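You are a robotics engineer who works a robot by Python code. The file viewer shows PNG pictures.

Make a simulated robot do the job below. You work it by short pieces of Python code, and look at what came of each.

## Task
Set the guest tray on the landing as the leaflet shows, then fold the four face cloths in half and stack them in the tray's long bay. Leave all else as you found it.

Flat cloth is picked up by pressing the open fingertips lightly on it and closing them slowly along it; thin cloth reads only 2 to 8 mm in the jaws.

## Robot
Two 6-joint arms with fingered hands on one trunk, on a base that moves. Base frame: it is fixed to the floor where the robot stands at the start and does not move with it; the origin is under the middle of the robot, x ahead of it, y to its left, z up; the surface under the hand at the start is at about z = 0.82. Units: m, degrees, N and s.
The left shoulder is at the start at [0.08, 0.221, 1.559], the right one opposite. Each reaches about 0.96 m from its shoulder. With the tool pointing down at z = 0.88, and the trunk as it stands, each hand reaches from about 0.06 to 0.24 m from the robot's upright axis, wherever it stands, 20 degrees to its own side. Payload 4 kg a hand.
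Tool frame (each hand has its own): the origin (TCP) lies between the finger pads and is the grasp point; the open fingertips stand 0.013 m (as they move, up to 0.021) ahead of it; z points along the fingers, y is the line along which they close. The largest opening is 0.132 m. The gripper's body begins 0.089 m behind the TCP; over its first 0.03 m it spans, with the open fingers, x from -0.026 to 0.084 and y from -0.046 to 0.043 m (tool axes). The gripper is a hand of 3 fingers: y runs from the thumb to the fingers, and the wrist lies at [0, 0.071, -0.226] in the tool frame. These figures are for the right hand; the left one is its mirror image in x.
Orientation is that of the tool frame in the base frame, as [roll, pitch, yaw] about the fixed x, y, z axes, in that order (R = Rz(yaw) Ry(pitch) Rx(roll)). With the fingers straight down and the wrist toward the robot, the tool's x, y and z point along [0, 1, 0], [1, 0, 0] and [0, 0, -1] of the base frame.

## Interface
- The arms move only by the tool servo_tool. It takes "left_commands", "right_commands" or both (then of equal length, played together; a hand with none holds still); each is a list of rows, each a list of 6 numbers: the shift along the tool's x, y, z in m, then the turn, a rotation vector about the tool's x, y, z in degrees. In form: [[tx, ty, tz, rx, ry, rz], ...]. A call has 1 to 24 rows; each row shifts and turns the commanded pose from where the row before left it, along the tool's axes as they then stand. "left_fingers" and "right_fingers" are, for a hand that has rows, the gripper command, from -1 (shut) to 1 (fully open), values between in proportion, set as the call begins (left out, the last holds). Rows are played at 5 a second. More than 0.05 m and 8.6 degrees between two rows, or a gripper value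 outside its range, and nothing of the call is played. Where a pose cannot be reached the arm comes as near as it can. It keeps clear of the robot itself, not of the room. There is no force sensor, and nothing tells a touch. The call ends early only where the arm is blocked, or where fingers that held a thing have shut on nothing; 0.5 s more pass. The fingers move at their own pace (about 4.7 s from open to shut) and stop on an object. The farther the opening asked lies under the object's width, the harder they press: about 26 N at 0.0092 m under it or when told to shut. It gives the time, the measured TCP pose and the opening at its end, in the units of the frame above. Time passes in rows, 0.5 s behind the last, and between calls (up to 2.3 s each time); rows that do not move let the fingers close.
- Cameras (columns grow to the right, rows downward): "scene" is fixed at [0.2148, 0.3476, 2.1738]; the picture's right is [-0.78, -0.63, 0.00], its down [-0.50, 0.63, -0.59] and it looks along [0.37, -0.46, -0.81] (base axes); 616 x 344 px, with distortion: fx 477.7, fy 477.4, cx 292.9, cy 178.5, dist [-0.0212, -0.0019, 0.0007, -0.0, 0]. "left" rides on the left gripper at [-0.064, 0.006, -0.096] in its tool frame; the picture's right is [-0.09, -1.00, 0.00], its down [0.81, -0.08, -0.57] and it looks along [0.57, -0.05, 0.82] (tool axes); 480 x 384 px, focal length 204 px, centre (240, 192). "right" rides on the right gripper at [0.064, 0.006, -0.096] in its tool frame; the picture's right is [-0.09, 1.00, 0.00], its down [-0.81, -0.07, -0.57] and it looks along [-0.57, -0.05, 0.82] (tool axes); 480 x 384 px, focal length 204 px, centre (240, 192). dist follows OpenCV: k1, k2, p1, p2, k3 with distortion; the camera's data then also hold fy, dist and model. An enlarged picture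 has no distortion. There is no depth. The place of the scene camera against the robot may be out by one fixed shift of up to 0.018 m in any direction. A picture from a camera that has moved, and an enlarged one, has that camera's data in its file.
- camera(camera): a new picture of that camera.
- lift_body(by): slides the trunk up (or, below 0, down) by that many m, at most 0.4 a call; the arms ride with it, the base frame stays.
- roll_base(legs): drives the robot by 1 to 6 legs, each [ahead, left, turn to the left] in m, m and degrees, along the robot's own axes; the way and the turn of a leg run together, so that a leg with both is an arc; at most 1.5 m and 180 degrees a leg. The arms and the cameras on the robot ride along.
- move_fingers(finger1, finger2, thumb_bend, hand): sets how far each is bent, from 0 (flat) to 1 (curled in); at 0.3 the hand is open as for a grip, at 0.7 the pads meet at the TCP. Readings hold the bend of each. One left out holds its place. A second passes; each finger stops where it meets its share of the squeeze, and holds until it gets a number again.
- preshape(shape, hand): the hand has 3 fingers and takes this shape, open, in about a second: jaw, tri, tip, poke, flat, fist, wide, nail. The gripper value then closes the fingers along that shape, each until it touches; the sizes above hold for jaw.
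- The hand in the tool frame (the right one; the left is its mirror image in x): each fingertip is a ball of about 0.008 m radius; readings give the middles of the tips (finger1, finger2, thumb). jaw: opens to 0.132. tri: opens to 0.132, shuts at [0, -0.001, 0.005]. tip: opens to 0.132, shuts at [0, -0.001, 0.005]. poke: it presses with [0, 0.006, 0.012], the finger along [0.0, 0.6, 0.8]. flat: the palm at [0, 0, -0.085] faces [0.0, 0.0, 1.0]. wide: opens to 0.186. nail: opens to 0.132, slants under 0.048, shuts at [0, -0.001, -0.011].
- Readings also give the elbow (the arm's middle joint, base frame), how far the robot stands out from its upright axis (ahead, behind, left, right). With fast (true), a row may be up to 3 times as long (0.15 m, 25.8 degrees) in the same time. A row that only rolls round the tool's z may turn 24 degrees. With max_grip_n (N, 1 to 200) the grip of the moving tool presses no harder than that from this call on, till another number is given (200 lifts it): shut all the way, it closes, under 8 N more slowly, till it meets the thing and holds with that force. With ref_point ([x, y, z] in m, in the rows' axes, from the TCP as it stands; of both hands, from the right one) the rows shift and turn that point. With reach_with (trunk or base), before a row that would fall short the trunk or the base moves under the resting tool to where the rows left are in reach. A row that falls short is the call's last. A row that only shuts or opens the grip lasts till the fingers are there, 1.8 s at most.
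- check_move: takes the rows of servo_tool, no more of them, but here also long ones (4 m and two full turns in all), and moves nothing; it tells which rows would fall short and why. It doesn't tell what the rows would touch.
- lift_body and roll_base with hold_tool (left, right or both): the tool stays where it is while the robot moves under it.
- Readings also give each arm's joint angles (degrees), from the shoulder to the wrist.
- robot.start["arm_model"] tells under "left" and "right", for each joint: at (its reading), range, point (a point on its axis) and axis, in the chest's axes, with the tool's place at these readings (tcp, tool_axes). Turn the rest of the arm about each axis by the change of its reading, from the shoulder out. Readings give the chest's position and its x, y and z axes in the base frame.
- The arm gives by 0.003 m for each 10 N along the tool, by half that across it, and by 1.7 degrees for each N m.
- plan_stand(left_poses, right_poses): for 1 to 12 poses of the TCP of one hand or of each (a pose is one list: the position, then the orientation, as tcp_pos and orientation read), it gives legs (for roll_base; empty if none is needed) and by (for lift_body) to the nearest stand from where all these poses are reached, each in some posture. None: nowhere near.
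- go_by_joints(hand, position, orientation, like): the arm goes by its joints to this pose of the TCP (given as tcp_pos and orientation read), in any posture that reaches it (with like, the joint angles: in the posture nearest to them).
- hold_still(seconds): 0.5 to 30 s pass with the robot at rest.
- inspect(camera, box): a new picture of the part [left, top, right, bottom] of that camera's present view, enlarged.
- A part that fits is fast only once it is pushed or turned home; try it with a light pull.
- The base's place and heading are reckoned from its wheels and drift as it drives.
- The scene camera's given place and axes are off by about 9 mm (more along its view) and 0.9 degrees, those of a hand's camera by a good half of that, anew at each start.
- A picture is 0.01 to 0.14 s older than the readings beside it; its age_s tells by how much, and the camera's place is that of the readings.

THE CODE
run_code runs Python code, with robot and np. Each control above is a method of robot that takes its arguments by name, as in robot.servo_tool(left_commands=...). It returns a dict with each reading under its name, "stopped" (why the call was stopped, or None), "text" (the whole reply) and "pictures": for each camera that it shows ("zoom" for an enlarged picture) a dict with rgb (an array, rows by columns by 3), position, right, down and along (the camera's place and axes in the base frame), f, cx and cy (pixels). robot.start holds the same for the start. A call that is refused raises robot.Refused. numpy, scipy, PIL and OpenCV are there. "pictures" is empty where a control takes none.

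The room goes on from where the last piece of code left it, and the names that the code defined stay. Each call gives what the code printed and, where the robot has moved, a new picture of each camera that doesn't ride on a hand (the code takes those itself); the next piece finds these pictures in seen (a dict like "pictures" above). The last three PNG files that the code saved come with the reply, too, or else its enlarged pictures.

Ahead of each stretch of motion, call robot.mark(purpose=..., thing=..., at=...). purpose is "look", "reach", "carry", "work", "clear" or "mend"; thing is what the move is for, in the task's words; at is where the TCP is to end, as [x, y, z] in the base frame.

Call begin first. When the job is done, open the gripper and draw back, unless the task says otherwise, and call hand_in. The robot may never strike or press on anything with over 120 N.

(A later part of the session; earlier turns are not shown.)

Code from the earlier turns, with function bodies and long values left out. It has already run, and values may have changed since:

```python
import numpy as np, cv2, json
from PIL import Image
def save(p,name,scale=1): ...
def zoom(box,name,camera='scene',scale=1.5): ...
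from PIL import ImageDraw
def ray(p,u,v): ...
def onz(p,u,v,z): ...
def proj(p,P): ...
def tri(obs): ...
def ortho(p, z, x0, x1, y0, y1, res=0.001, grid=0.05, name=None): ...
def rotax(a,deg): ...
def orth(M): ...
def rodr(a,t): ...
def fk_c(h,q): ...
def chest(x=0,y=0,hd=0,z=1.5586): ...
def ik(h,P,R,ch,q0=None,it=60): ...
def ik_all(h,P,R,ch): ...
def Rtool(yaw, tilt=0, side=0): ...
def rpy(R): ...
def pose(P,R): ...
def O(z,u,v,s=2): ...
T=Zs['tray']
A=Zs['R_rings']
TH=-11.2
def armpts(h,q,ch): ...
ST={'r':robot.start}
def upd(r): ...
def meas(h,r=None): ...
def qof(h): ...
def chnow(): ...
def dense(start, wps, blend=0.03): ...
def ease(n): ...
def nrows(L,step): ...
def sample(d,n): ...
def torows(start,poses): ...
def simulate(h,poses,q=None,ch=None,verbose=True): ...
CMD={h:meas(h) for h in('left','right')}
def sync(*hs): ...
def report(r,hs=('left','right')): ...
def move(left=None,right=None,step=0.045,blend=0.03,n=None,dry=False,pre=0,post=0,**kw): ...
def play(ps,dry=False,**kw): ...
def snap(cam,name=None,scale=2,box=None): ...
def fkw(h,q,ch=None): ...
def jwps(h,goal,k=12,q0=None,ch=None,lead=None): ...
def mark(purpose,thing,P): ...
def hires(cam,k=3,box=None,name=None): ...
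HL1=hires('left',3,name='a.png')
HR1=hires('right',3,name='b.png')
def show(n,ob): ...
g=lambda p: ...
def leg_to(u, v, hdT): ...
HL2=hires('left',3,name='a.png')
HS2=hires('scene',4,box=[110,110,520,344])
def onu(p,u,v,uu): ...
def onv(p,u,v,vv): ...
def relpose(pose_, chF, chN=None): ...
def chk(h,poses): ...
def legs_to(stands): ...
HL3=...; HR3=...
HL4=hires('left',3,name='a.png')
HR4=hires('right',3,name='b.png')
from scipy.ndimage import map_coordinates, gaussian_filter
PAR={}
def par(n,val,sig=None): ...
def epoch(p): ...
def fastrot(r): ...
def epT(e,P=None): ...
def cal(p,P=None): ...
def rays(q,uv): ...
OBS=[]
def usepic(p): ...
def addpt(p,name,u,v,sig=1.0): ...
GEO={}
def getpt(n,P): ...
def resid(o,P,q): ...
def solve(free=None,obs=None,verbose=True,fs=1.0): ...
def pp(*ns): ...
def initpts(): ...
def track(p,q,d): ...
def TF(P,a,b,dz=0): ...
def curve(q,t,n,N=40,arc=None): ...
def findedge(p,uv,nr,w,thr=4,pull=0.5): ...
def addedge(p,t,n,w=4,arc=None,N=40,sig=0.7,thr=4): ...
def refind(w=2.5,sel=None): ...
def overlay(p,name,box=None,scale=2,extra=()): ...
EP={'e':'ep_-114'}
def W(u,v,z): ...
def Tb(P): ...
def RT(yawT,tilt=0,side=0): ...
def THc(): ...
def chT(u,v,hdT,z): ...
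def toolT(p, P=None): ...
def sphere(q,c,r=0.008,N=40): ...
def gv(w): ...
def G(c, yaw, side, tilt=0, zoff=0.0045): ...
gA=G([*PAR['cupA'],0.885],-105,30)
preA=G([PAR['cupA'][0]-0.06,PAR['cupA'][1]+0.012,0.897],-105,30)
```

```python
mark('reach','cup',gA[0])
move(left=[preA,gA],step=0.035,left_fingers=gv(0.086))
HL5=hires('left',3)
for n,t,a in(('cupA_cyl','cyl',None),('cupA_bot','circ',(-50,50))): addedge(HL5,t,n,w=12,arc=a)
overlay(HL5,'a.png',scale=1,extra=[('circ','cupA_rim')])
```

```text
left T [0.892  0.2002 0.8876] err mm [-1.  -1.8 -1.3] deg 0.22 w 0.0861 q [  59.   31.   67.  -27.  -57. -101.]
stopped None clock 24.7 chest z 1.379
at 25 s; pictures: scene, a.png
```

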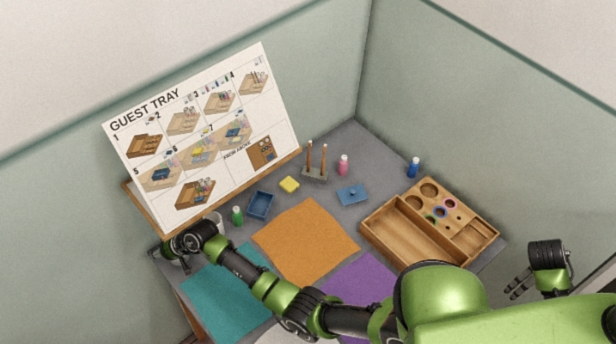

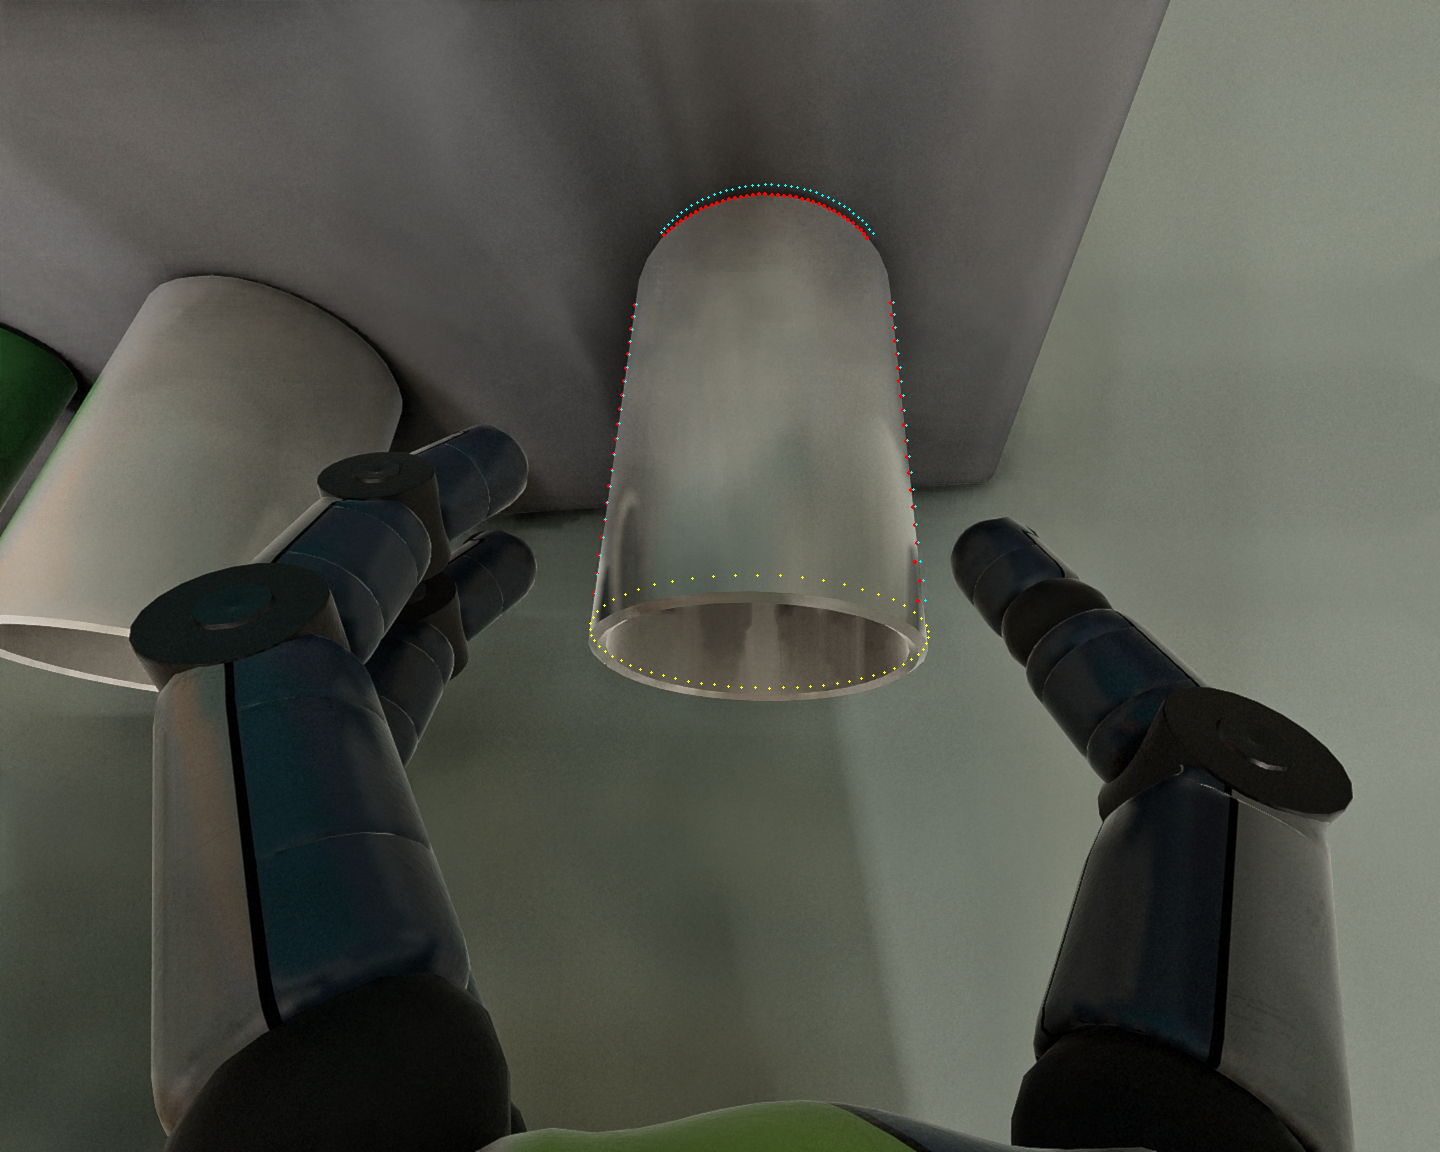

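```python
def addman(p,t,n,uv,sig=0.7,snapw=2.5,center=None):
    # hand-picked edge points, snapped to the nearest edge
    usepic(p); uv=np.array(uv,float); c,nr=curve(cal(p),t,n,200); i=np.argmin(((uv[:,None]-c[None])**2).sum(-1),1)
    e=findedge(p,uv,nr[i],snapw,2) if snapw else uv
    OBS.append(dict(t=t,p=p,n=n,arc=None,N=40,sig=sig,thr=4,uv=e,fixed=True))
addman(HL5,'circ','cupA_rim',[(612,672),(650,689),(700,698),(760,701),(820,697),(870,686),(905,671),(650,605),(700,595),(760,591),(820,594),(870,606)])
for o in OBS:
    if o['n'].endswith('_bot'): o['sig']=2.0
par('cupb',[0.0285,0.001],[0.001,0.0005])
for n in('cupA','cupB'): GEO[n+'_bot']=lambda P,n=n:(np.r_[P[n],P['zt'][0]+P['cupb'][1]],P['cupb'][0])
addedge(HL5,'circ','cupB_bot',w=12,arc=(-50,50),sig=2)
solve(); refind(3,lambda o:o['p'] is HL5 or 'cup' in o['n']); solve()
pp('cam_left','cam_right','ep_-114','tray','cupA','cupB','cupd','cupb','zt','pp_left_24.7')
overlay(HL5,'a.png',[0,150,1100,750],1.2,extra=[('circ','cupB_rim')])
o,R=toolT(HL5); print('cup axis in tool',(R.T@(np.r_[PAR['cupA'],0.885]-o)).round(4))
```

```text
iters 13 bad [(24, 'hb2', 2.2), (30, 'cupA_rim', 2.3)]
iters 13 bad [(24, 'hb2', 2.2), (30, 'cupA_rim', 2.5)]
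cam_left [-0.0066, 0.0009, -0.0027, -0.0016, 0.0016, 0.0063] sd [1.5, 1.6, 1.5, 1.5, 1.6, 1.5]
cam_right [0.0026, -0.006, -0.0071, -0.0073, 0.0027, -0.005] sd [0.8, 1.2, 1.7, 1.1, 1.5, 1.6]
ep_-114 [-0.0015, 0.001, 0.0194] sd [0.5, 0.7, 0.8]
tray [0.4736, -0.5285, 0.002, 0.8543] sd [0.8, 0.7, 1.9, 1.8]
cupA [0.8944, 0.2008] sd [1.1, 1.5]
cupB [0.8933, 0.0673] sd [1.0, 1.4]
cupd [0.0299, 0.9078] sd [0.1, 1.7]
cupb [0.0286, 0.001] sd [0.4, 0.5]
zt [0.8195] sd [1.8]
pp_left_24.7 [-0.0003, 0.0, -0.0004, 0.0001, 0.0002, 0.0] sd [0.4, 0.4, 0.4, 0.8, 0.8, 0.8]
cup axis in tool [ 0.0009 -0.0013  0.0031]
at 25 s; pictures: a.png
```

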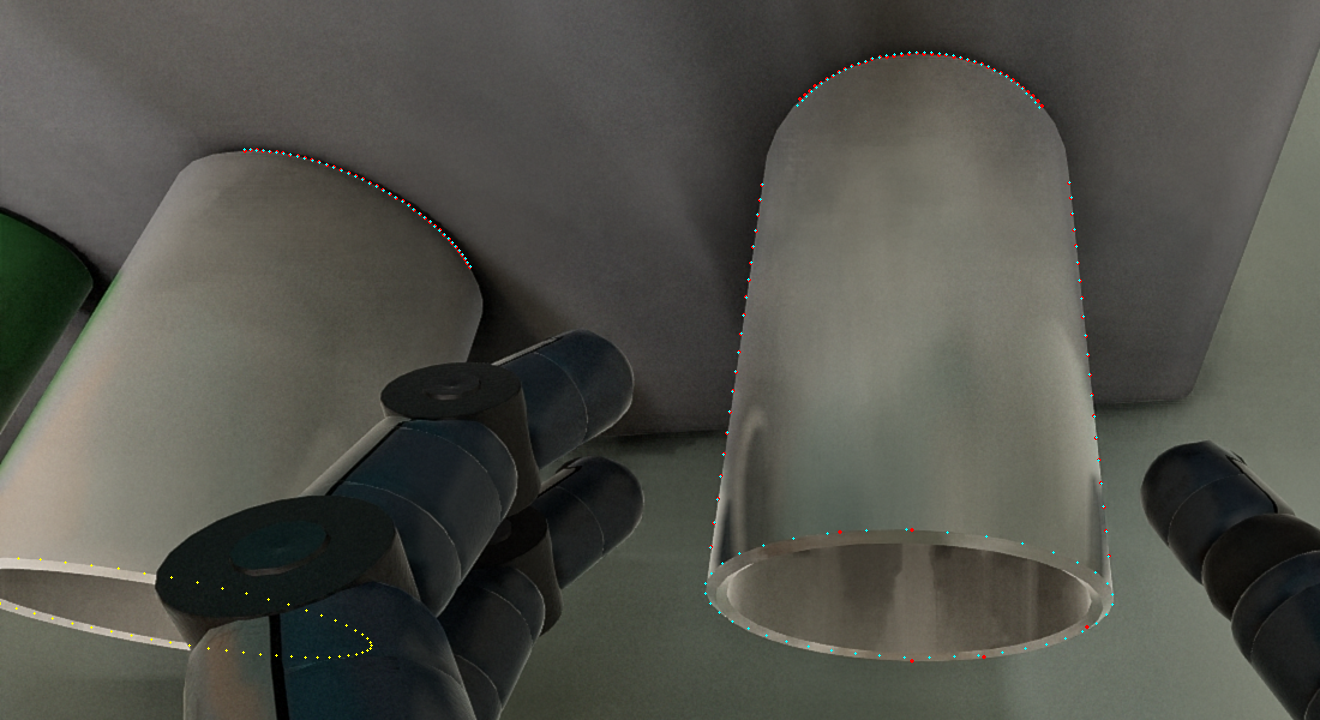

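```python
def grip(h,val,n=1,**kw):
    r=upd(robot.servo_tool(**{h+'_commands':[[0]*6]*n,h+'_fingers':val},**kw)); report(r,(h,)); print(r[h+'_fingertips'],r[h+'_bend']); return r
r=grip('left',-1,max_grip_n=10)
HL6=hires('left',3)
overlay(HL6,'a.png',[300,150,1200,800],1.4,extra=[('circ','cupA_rim'),('circ','cupA_bot'),('cyl','cupA_cyl')])
```

```text
left T [0.8921 0.2002 0.8873] err mm [-1.  -1.8 -1.6] deg 0.22 w 0.0516 q [  59.   31.   67.  -27.  -57. -101.]
stopped None clock 27.0 chest z 1.379
[[-0.0121, 0.0316, 0.0054], [0.0117, 0.0286, 0.0052], [0.0006, -0.0389, 0.0041]] [0.56, 0.57, 0.51]
at 27 s; pictures: scene, a.png
```

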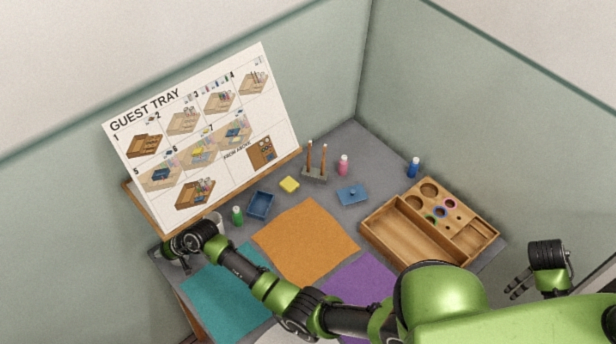

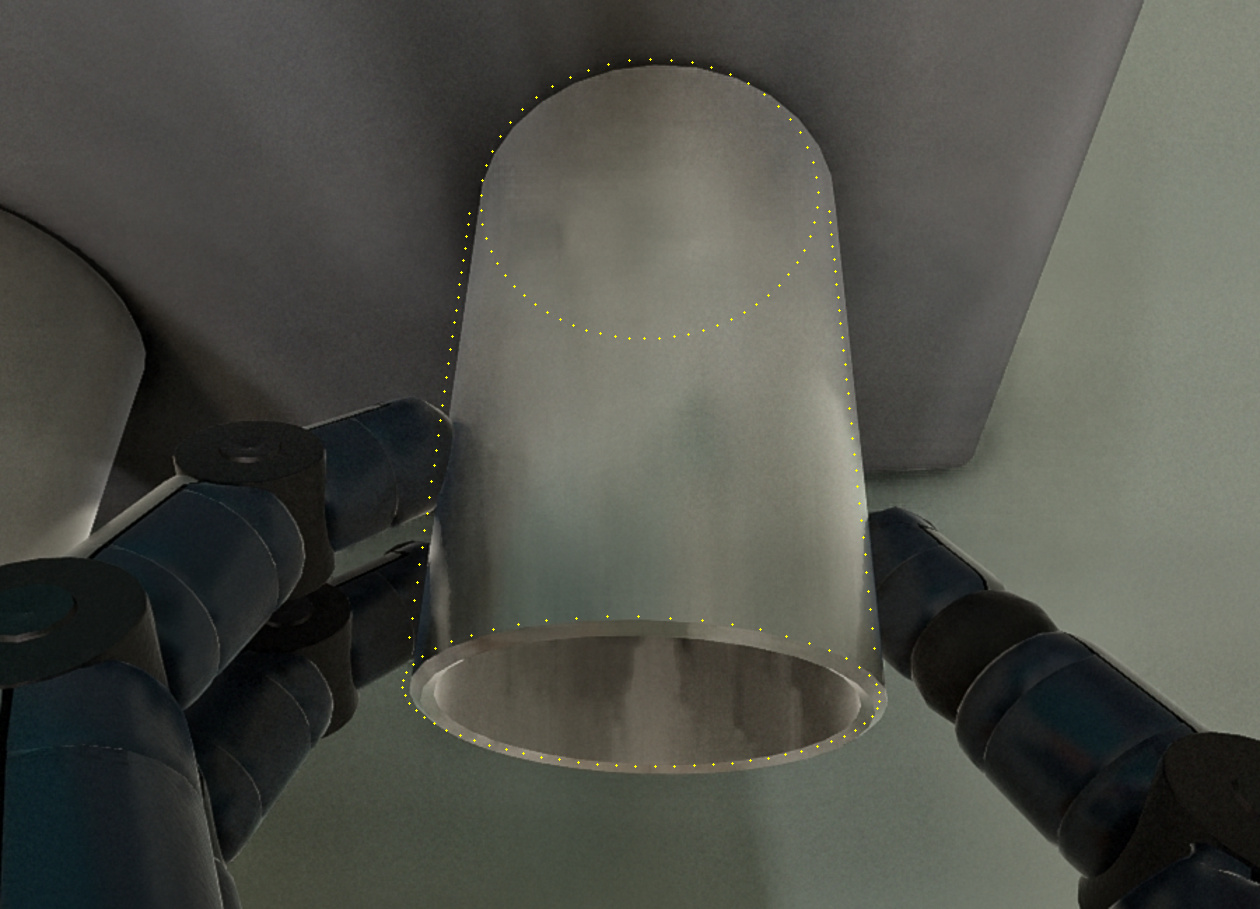

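```python
print(ST['r']['clock'])
def boxdist(X,lo,hi):
    d=np.maximum(np.array(lo)-X,X-np.array(hi)); return np.where((d<0).all(-1),d.max(-1),np.linalg.norm(np.maximum(d,0),axis=-1))
def cylpts(c,ax,r,h):
    a=np.cross(ax,[0.3,0.5,0.81]); a/=np.linalg.norm(a); b=np.cross(ax,a); t=np.linspace(0,2*np.pi,16,endpoint=False)[:,None]
    ring=r*(np.cos(t)*a+np.sin(t)*b); return np.vstack([c+ring+k*ax for k in np.linspace(-h,h,3)])
def armcloud(h,q,ch=None):
    ch=ch or chnow(); c,Rc=ch; p,R,pts,axs=fk_c(h,q); pts=pts@Rc.T+c; axs=axs@Rc.T; p=Rc@p+c; R=Rc@R; s=1 if h=='right' else -1
    drum=np.vstack([cylpts(pts[4],axs[4],0.04,0.05),cylpts(pts[4],axs[4],0.012,0.068)])
    fore=cylpts(0.5*(pts[3]+pts[4]),axs[3],0.042,0.11); elb=cylpts(pts[2],axs[2],0.058,0.06); fl=cylpts(pts[4]-axs[5]*np.sign(axs[5]@(pts[4]-p))*0.075,axs[5],0.042,0.04)
    cam=np.array([[s*x,y,z] for x in(0.05,0.084) for y in(-0.01,0.022) for z in(-0.089,-0.119)])@R.T+p
    return {k:Tb(v) for k,v in dict(drum=drum,fore=fore,elbow=elb,flange=fl,cam=cam).items()}
OBST={'shelf':([0.772,-0.2,1.148],[1.0,0.257,1.45]),'brR':([0.885,-0.182,1.08],[1,-0.163,1.15]),'brL':([0.885,0.222,1.08],[1,0.24,1.15]),'wallR':([0.0,-1,0],[1.2,-0.642,2]),'wallB':([0.976,-1,0],[1.2,1,2]),
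'bay':([0.299,-0.449,0.8],[0.598,-0.283,0.893]),'table':([0.265,-0.63,0.78],[0.98,0.275,0.824]),'brushes':([0.81,-0.35,0.8],[0.89,-0.28,0.975])}
def clear(h,poses,ch=None,q=None,lim=0.03):
    qs,e=simulate(h,poses,q=q,ch=ch,verbose=False); best={}
    for i,qq in enumerate(qs):
        for k,X in armcloud(h,qq,ch).items():
            for n,(lo,hi) in OBST.items():
                d=boxdist(X,lo,hi).min()
                if d<best.get((k,n),(lim,))[0]: best[(k,n)]=(round(float(d),3),i)
    print('clear',h,best)
def off(pose_,du=0,dv=0,dz=0): return pose_[0]+epT(EP['e'])[0].T@np.array([du,dv,dz]),pose_[1]
clear('left',[meas('left')])
w2=GEO['well2'](PAR)[0]; print(w2)
hov=G([w2[0],w2[1],0.885+(0.854+0.010-0.82)],180,30)
wp=[off(CMD['left'],-0.006,0,0.004),off(CMD['left'],-0.05,0,0.012),G([0.72,0.10,0.95],-120,30),G([0.64,-0.2,0.99],-150,30),G([0.57,-0.48,0.99],-175,30),off(hov,0,0.005,0.035),hov]
ps=move(left=wp,dry=True,step=0.042); clear('left',ps['left']); print([Tb(p[0]).round(3).tolist() for p in ps['left']])
```

```text
27.0
clear left {('drum', 'shelf'): (0.01, 0), ('fore', 'shelf'): (0.03, 0)}
[ 0.55239401 -0.56722013  0.85430387]
rows 24
left ik err 0.0000 max dq 10 qend [ -16.   29.   78.  -25.  -64. -106.] qmin [ -16.   -0.   73.  -26.  -84. -121.] qmax [  59.   29.  126.  -15.  -59. -103.] elbow zmin 1.00 vmin -0.16 wrist vmin -0.452
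every row is in reach
left fingertips at the last pose, as now bent (base frame): [[0.391, -0.659, 0.922], [0.388, -0.679, 0.934], [0.457, -0.683, 0.929]]
clear left {('drum', 'shelf'): (0.014, 0)}
[[0.876, 0.202, 0.895], [0.842, 0.198, 0.902], [0.81, 0.176, 0.915], [0.78, 0.151, 0.928], [0.749, 0.126, 0.941], [0.722, 0.098, 0.953], [0.707, 0.061, 0.959], [0.697, 0.021, 0.965], [0.686, -0.019, 0.97], [0.676, -0.06, 0.975], [0.665, -0.1, 0.981], [0.654, -0.14, 0.986], [0.644, -0.18, 0.991], [0.633, -0.22, 0.994], [0.623, -0.261, 0.994], [0.613, -0.301, 0.994], [0.603, -0.342, 0.994], [0.593, -0.382, 0.994], [0.583, -0.423, 0.994], [0.573, -0.464, 0.993], [0.564, -0.503, 0.986], [0.556, -0.542, 0.974], [0.552, -0.562, 0.952], [0.552, -0.565, 0.933]]
at 27 s; pictures: scene
```

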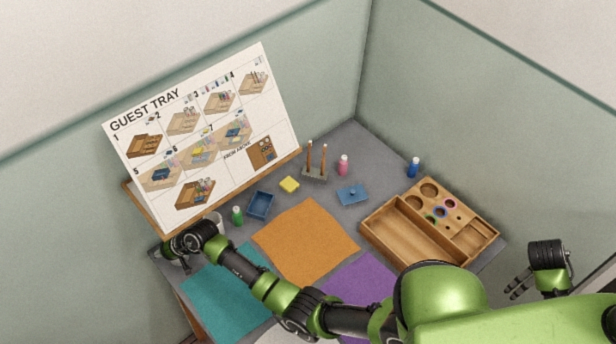

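```python
mark('carry','cup',off(hov,0,0,-0.035)[0])
move(left=wp,step=0.042)
HL7=hires('left',3); HR7=hires('right',6,box=[220,290,340,384])
ex=[('circ',n) for n in('well1','well2','out_blue','out_pink','out_green','hole1','hole2')]
overlay(HL7,'a.png',scale=1,extra=ex); overlay(HR7,'b.png',scale=1.5,extra=ex)
```

```text
left T [ 0.5515 -0.5668  0.9316] err mm [-0.9 -1.8 -1.3] deg 0.21 w 0.0513 q [ -16.   28.   79.  -24.  -64. -106.]
stopped None clock 33.1 chest z 1.379
at 33 s; pictures: scene, a.png, b.png
```

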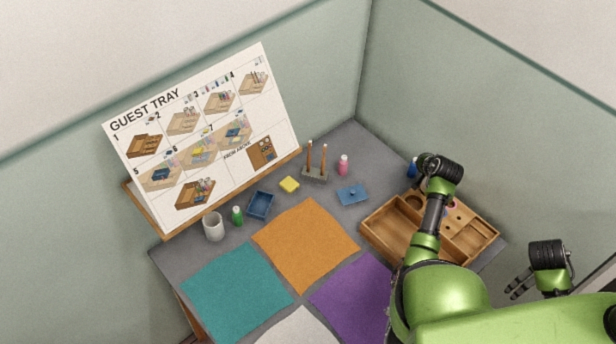

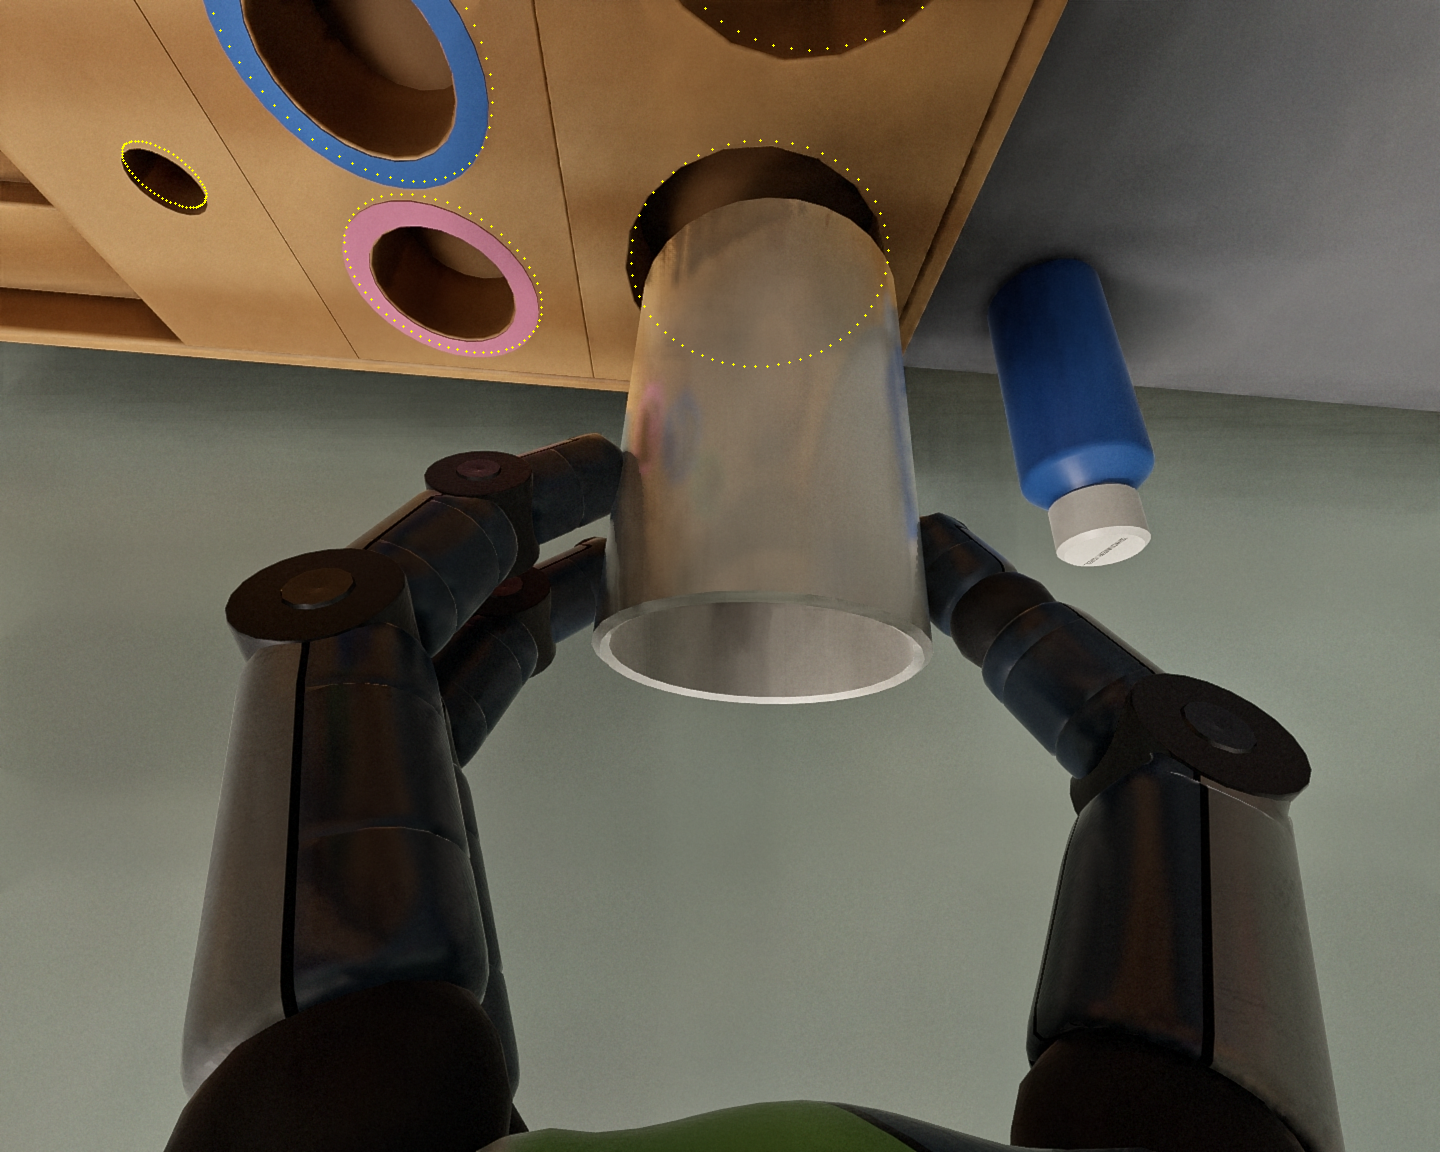

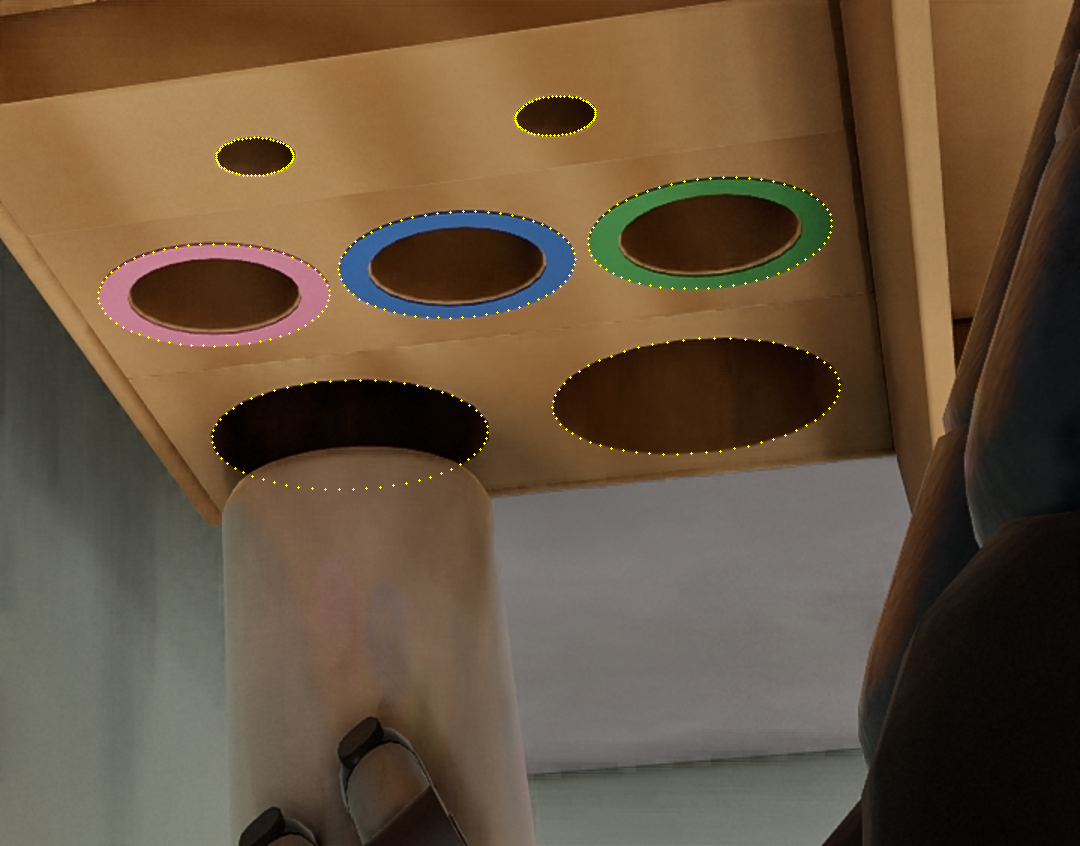

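```python
sync('left')
def trayfit(p,names,w=10):
    for n in names:
        n,arc=(n,None) if isinstance(n,str) else n
        addedge(p,'circ',n,w=w,arc=arc,N=60)
def held(name,u,v,zb,r,h,rb=None,lo=0.008,hi=0.006):
    par(name,[u,v,zb,0,0],[0.01,0.01,0.01,0.05,0.05])
    ax=lambda P:np.array([P[name][3],P[name][4],1.0])
    GEO[name+'_cyl']=lambda P:(P[name][:3]+lo*ax(P),P[name][:3]+(h(P)-hi)*ax(P),r(P))
    GEO[name+'_rim']=lambda P:(P[name][:3]+h(P)*ax(P),r(P))
    GEO[name+'_bot']=lambda P:(P[name][:3]+0.001*ax(P),(rb or r)(P))
trayfit(HL7,['out_blue','out_pink','hole2',('well2',(-85,85)),'well1'],w=11)
trayfit(HR7,['out_blue','out_pink','out_green','hole1','hole2',('well2',(-100,100)),'well1'],w=3)
addedge(HL7,'cyl','botb_cyl',w=12)
solve(); refind(3,lambda o:o['p'] is HL7); solve()
cupH=lambda P:P['cupd'][1]-P['zt'][0]
held('hA',0.5535,-0.568,0.8635,lambda P:P['cupd'][0],cupH,lambda P:P['cupb'][0])
def heldfit(name,specs,w=10):
    for p,t,suf,arc in specs: addedge(p,t,name+suf,w=w,arc=arc,thr=2)
    sel=lambda o:o['n'].startswith(name+'_')
    for ww in(4,2.5):
        solve([name],[o for o in OBS if sel(o)],verbose=False); refind(ww,sel)
    solve([name],[o for o in OBS if sel(o)])
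heldfit('hA',[(HL7,'cyl','_cyl',None),(HR7,'cyl','_cyl',None),(HL7,'circ','_bot',(-55,55)),(HR7,'circ','_bot',(-55,55)),(HL7,'circ','_rim',(110,250))],w=7)
solve()
pp('cam_left','cam_right','ep_-114','tray','trr','cupd','cupb','zt','hA','pp_left_33.1'); print('well',GEO['well2'](PAR)[0].round(4))
overlay(HL7,'a.png',[300,100,1200,750],1.4); overlay(HR7,'b.png',scale=1.5)
```

```text
iters 12 bad [(24, 'hb2', 2.2), (30, 'cupA_rim', 2.5)]
iters 12 bad [(24, 'hb2', 2.2), (30, 'cupA_rim', 2.6)]
iters 7 bad []
iters 11 bad [(24, 'hb2', 2.2), (30, 'cupA_rim', 2.7)]
cam_left [-0.0057, 0.0008, -0.004, -0.001, 0.0016, 0.0062] sd [0.9, 1.5, 1.0, 1.3, 1.3, 1.1]
cam_right [0.0019, -0.0059, -0.0078, -0.0072, 0.0039, -0.0066] sd [0.7, 1.0, 1.4, 0.8, 1.1, 1.2]
ep_-114 [-0.0015, 0.0012, 0.0191] sd [0.5, 0.6, 0.7]
tray [0.4731, -0.5282, 0.0043, 0.8549] sd [0.6, 0.6, 1.5, 1.6]
trr [0.0171, 0.0235, 0.0073, 0.0312] sd [0.1, 0.0, 0.0, 0.1]
cupd [0.0299, 0.9082] sd [0.1, 1.6]
cupb [0.0286, 0.001] sd [0.2, 0.3]
zt [0.8197] sd [1.6]
hA [0.5554, -0.5672, 0.8643, -0.0272, 0.021] sd [0.7, 0.6, 1.7, 2.7, 4.2]
pp_left_33.1 [0.0, 0.0002, -0.0001, 0.0002, 0.0001, -0.0001] sd [0.5, 0.5, 0.4, 0.8, 0.7, 0.7]
well [ 0.552  -0.5667  0.8549]
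at 33 s; pictures: a.png, b.png
```

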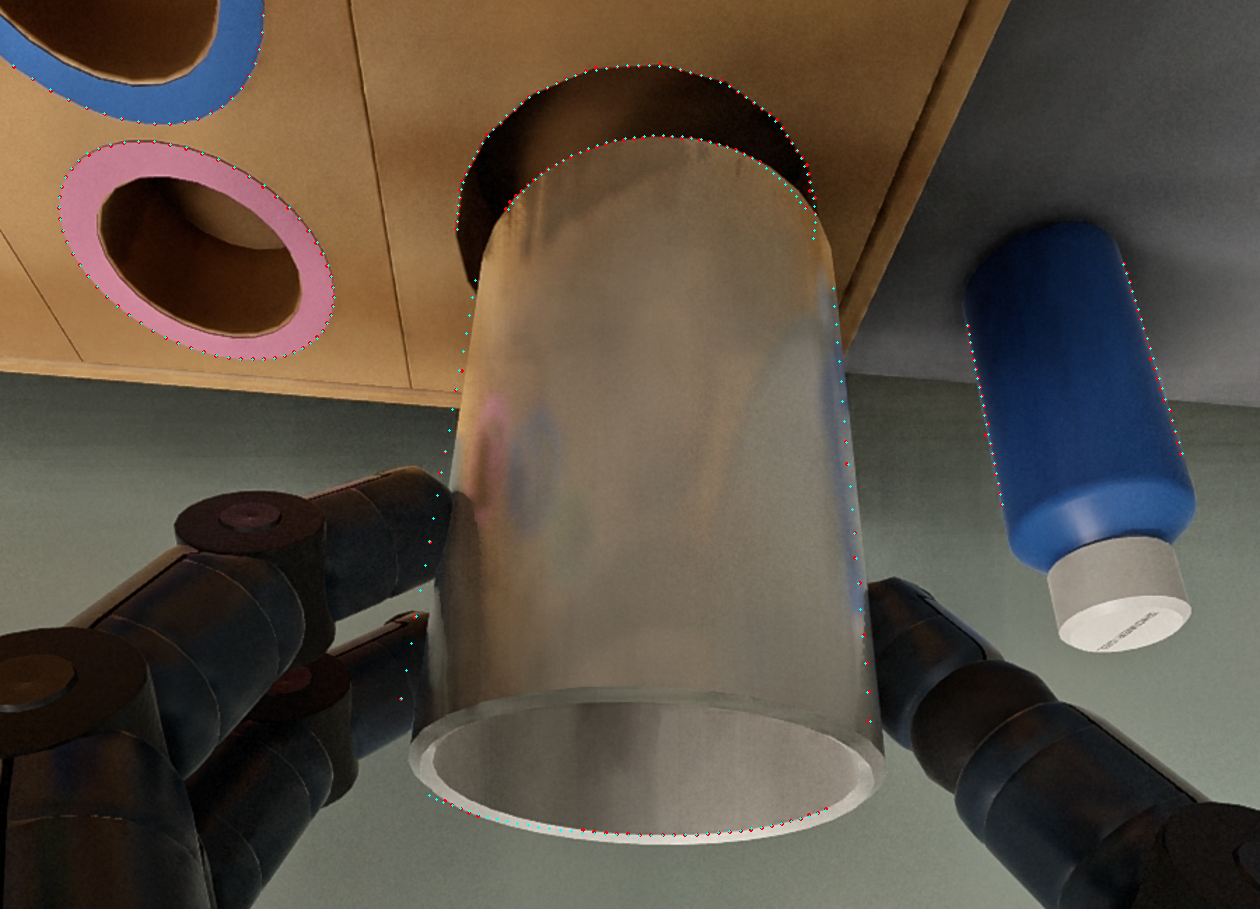

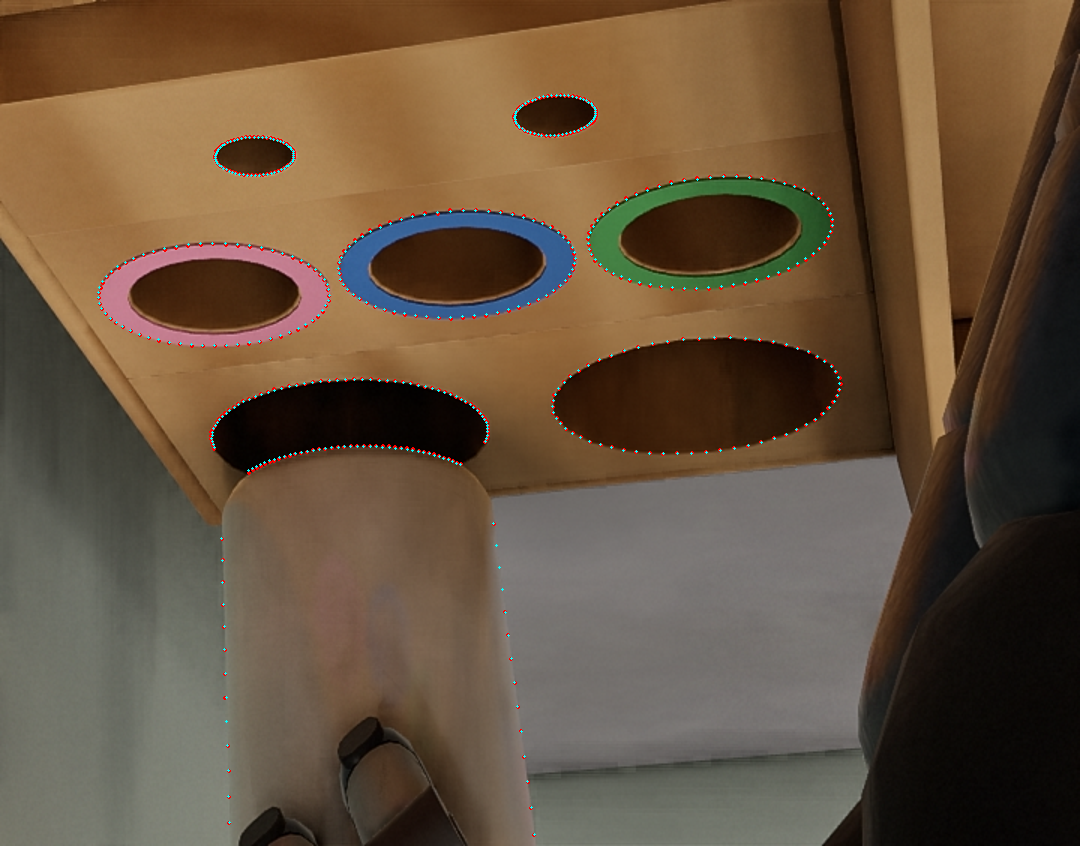

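```python
def unov(pts,box,s): return [(box[0]+(x+0.5)/s-0.5,box[1]+(y+0.5)/s-0.5) for x,y in pts]
OBS[:]=[o for o in OBS if not(o['p'] is HL7 and o['n'] in('hA_cyl','hA_rim'))]
bx=[300,100]
addman(HL7,'cyl','hA_cyl',unov([(481,280),(472,345),(463,410),(452,480),(833,280),(848,380),(858,470),(868,570)],bx,1.4))
addman(HL7,'circ','hA_rim',unov([(440,797),(520,831),(600,843),(680,845),(760,837),(840,812)],bx,1.4))
solve(['hA'],[o for o in OBS if o['n'].startswith('hA_')]); solve()
pp('hA','tray'); print('well',GEO['well2'](PAR)[0].round(4))
o,R=toolT(HL7); print('tool',o.round(4))
overlay(HL7,'a.png',[300,100,1200,750],1.4)
# depth of the wells' floor, from the first right-camera enlargement
q=cal(A); c,r_=GEO['well1'](PAR)
for dz in(0.018,0.021,0.024,0.027,0.03):
    X=onz(q,915/2,225/2,c[2]-dz);Y=onz(q,790/2,410/2,c[2]-dz); cg,rg=GEO['in_green'](PAR); Z=onz(q,547/2,180/2,c[2]-dz); print(dz,np.linalg.norm((X-c)[:2]).round(4),np.linalg.norm((Y-c)[:2]).round(4),'green',np.linalg.norm((Z-cg)[:2]).round(4))
```

```text
iters 14 bad [(36, 'hA_bot', 3.6)]
iters 11 bad [(24, 'hb2', 2.2), (30, 'cupA_rim', 2.7)]
hA [0.5553, -0.5671, 0.8646, 0.0101, 0.0093] sd [0.7, 0.6, 1.6, 3.5, 4.7]
tray [0.473, -0.5282, 0.0042, 0.8552] sd [0.6, 0.6, 1.5, 1.6]
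well [ 0.5518 -0.5668  0.8552]
tool [ 0.5515 -0.5666  0.9315]
0.018 0.0268 0.0275 green 0.014
0.021 0.0289 0.0299 green 0.0154
0.024 0.0311 0.0324 green 0.0169
0.027 0.0335 0.035 green 0.0184
0.03 0.0359 0.0377 green 0.0199
at 33 s; pictures: a.png
```

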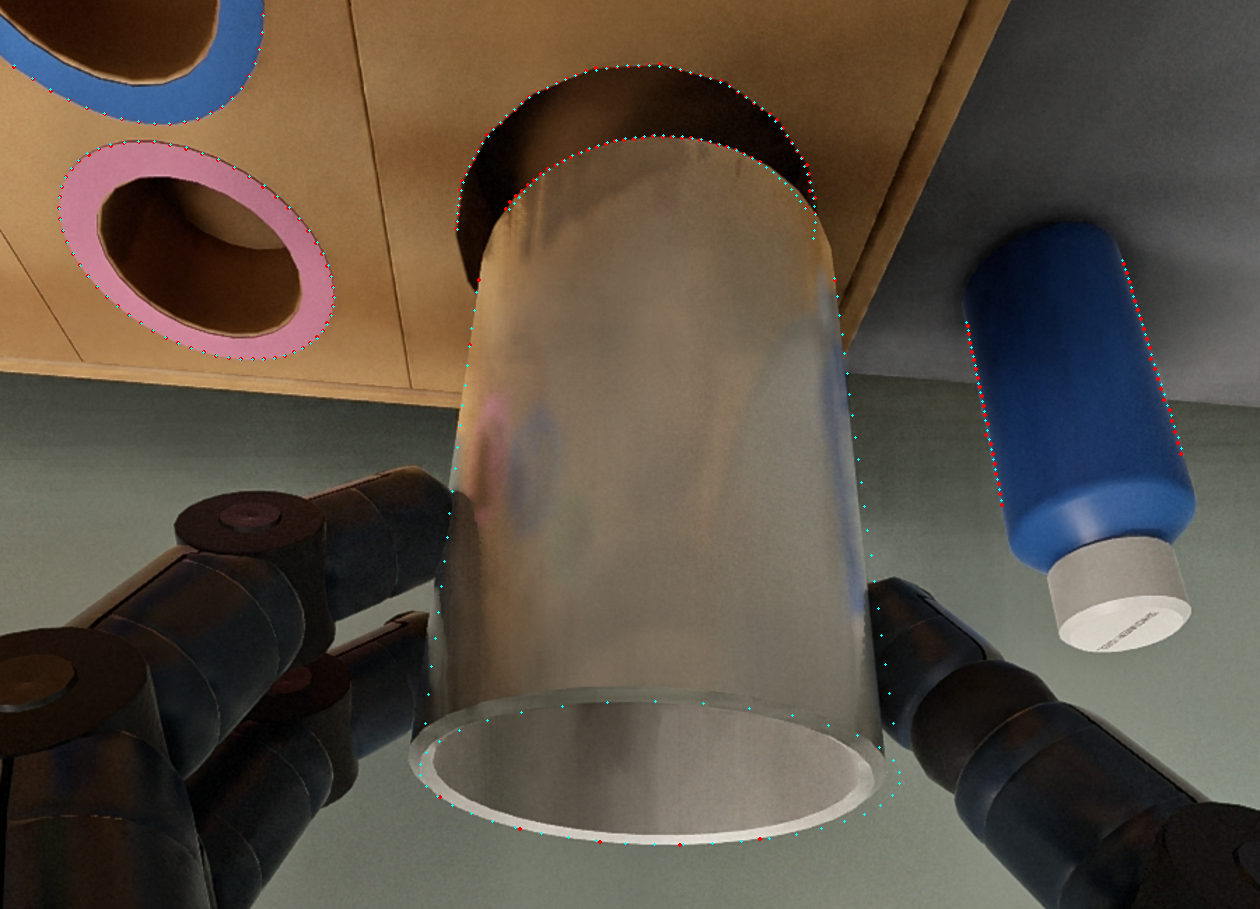

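```python
OBS[:]=[o for o in OBS if not o['n'].startswith('hA_')]
c0=CMD['left']; seat=off(c0,-0.0033,0.0003,-0.033)
mark('carry','cup',seat[0])
move(left=[off(c0,-0.0033,0.0003,-0.004),seat],step=0.007,blend=0.002)
a=snap('left','a.png',2,[140,30,370,240]); b=snap('right','b.png',2,[220,290,340,384])
```

```text
left T [ 0.5482 -0.5668  0.899 ] err mm [ 0.  -0.4  0.4] deg 0.10 w 0.0516 q [ -16.   27.   75.  -26.  -60. -104.]
stopped None clock 34.8 chest z 1.379
at 35 s; pictures: scene, a.png, b.png
```

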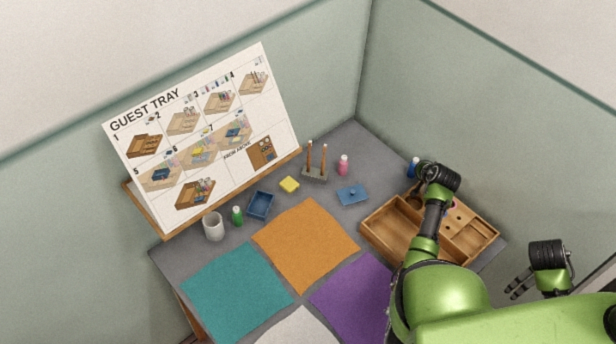

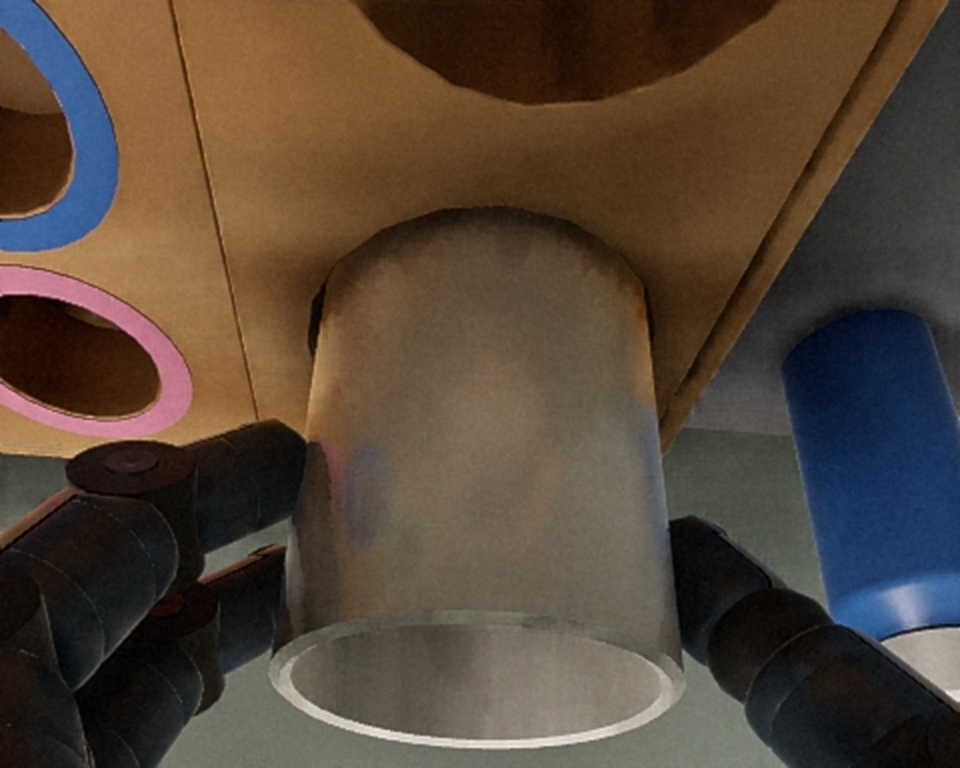

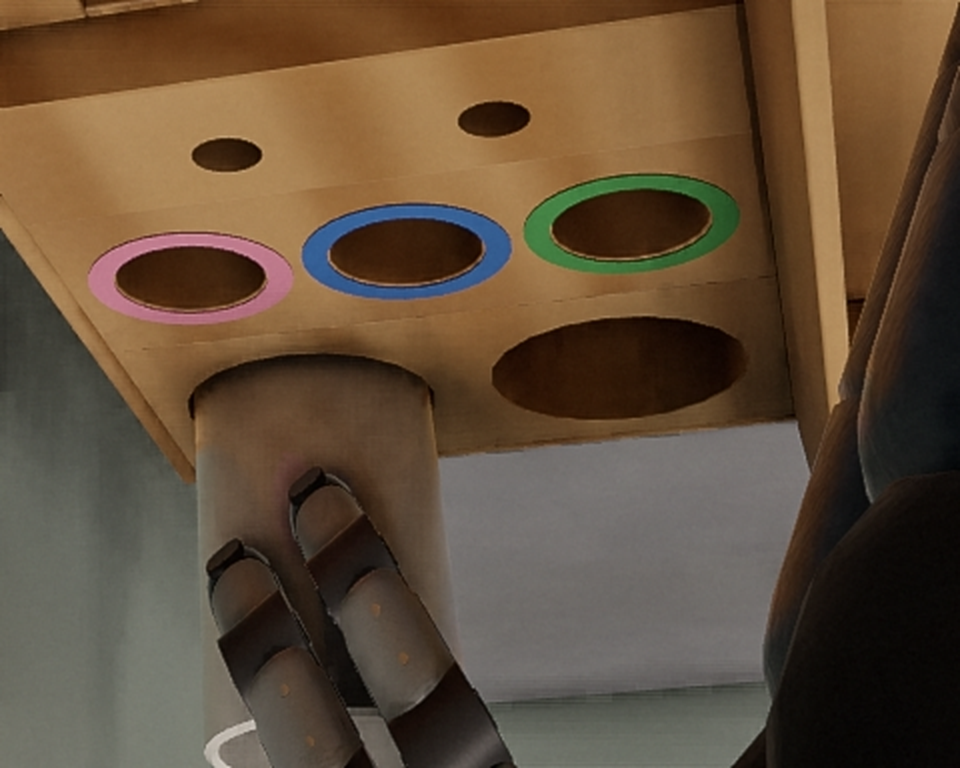

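```python
cB=PAR['cupB']; print(cB,PAR['botg'])
def back(pose_,d,dz=0):
    x=pose_[1][:,0].copy(); x[2]=0; x/=np.linalg.norm(x); return pose_[0]-d*x+np.array([0,0,dz]),pose_[1]
def shifty(pose_,d): return pose_[0]+d*pose_[1][:,1],pose_[1]
gB=shifty(G([*cB,0.883],-130,31),0.001)
wp=[off(CMD['left'],0,0.008,0.05),G([0.58,-0.44,0.98],-175,30),G([0.66,-0.15,0.96],-150,30),G([0.77,0.08,0.91],-132,31),back(gB,0.06,0.006),gB]
ps=move(left=wp,dry=True); clear('left',ps['left']); print([Tb(p[0]).round(3).tolist() for p in ps['left']])
```

```text
[0.89230779 0.06802329] [ 0.87487295 -0.01009066]
rows 22
left ik err 0.0000 max dq 10 qend [  51.   27.   73.  -12.  -52. -122.] qmin [ -16.    1.   73.  -25.  -79. -130.] qmax [  56.   27.  122.   -6.  -52. -105.] elbow zmin 1.00 vmin -0.15 wrist vmin -0.450
every row is in reach
left fingertips at the last pose, as now bent (base frame): [[0.855, -0.136, 0.878], [0.869, -0.151, 0.891], [0.916, -0.101, 0.885]]
clear left {('drum', 'shelf'): (0.023, 21)}
[[0.548, -0.563, 0.918], [0.55, -0.551, 0.948], [0.56, -0.514, 0.962], [0.57, -0.474, 0.973], [0.581, -0.434, 0.982], [0.592, -0.393, 0.981], [0.603, -0.351, 0.978], [0.615, -0.31, 0.975], [0.626, -0.269, 0.972], [0.637, -0.227, 0.969], [0.648, -0.186, 0.967], [0.661, -0.146, 0.963], [0.678, -0.107, 0.955], [0.696, -0.069, 0.947], [0.715, -0.031, 0.938], [0.733, 0.007, 0.93], [0.751, 0.045, 0.922], [0.773, 0.078, 0.913], [0.809, 0.095, 0.903], [0.847, 0.1, 0.893], [0.875, 0.081, 0.889], [0.89, 0.069, 0.887]]
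at 35 s; pictures: scene
```

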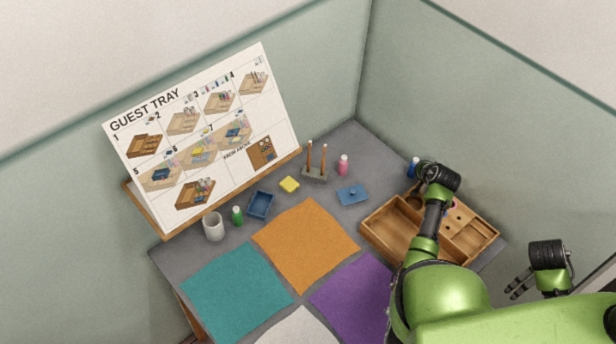

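```python
mark('clear','cup',wp[0][0])
grip('left',gv(0.084))
mark('reach','cup',gB[0])
move(left=wp)
HL8=hires('left',3)
overlay(HL8,'a.png',[100,100,1300,800],1,extra=[('circ','cupB_rim'),('circ','cupB_bot'),('cyl','cupB_cyl'),('cyl','botg_cyl')])
b=snap('right','b.png',2,[220,290,340,384])
```

```text
left T [ 0.5487 -0.5664  0.8991] err mm [0.6 0.  0.5] deg 0.10 w 0.084 q [ -16.   27.   75.  -26.  -60. -104.]
stopped None clock 36.0 chest z 1.379
[[-0.0121, 0.0485, 0.0049], [0.0127, 0.0506, 0.0054], [0.0001, -0.0513, 0.004]] [0.45, 0.45, 0.45]
left T [0.8887 0.0697 0.888 ] err mm [-1.2  1.   1.1] deg 0.22 w 0.0843 q [  52.   26.   74.  -11.  -52. -122.]
stopped None clock 41.6 chest z 1.379
at 42 s; pictures: scene, a.png, b.png
```

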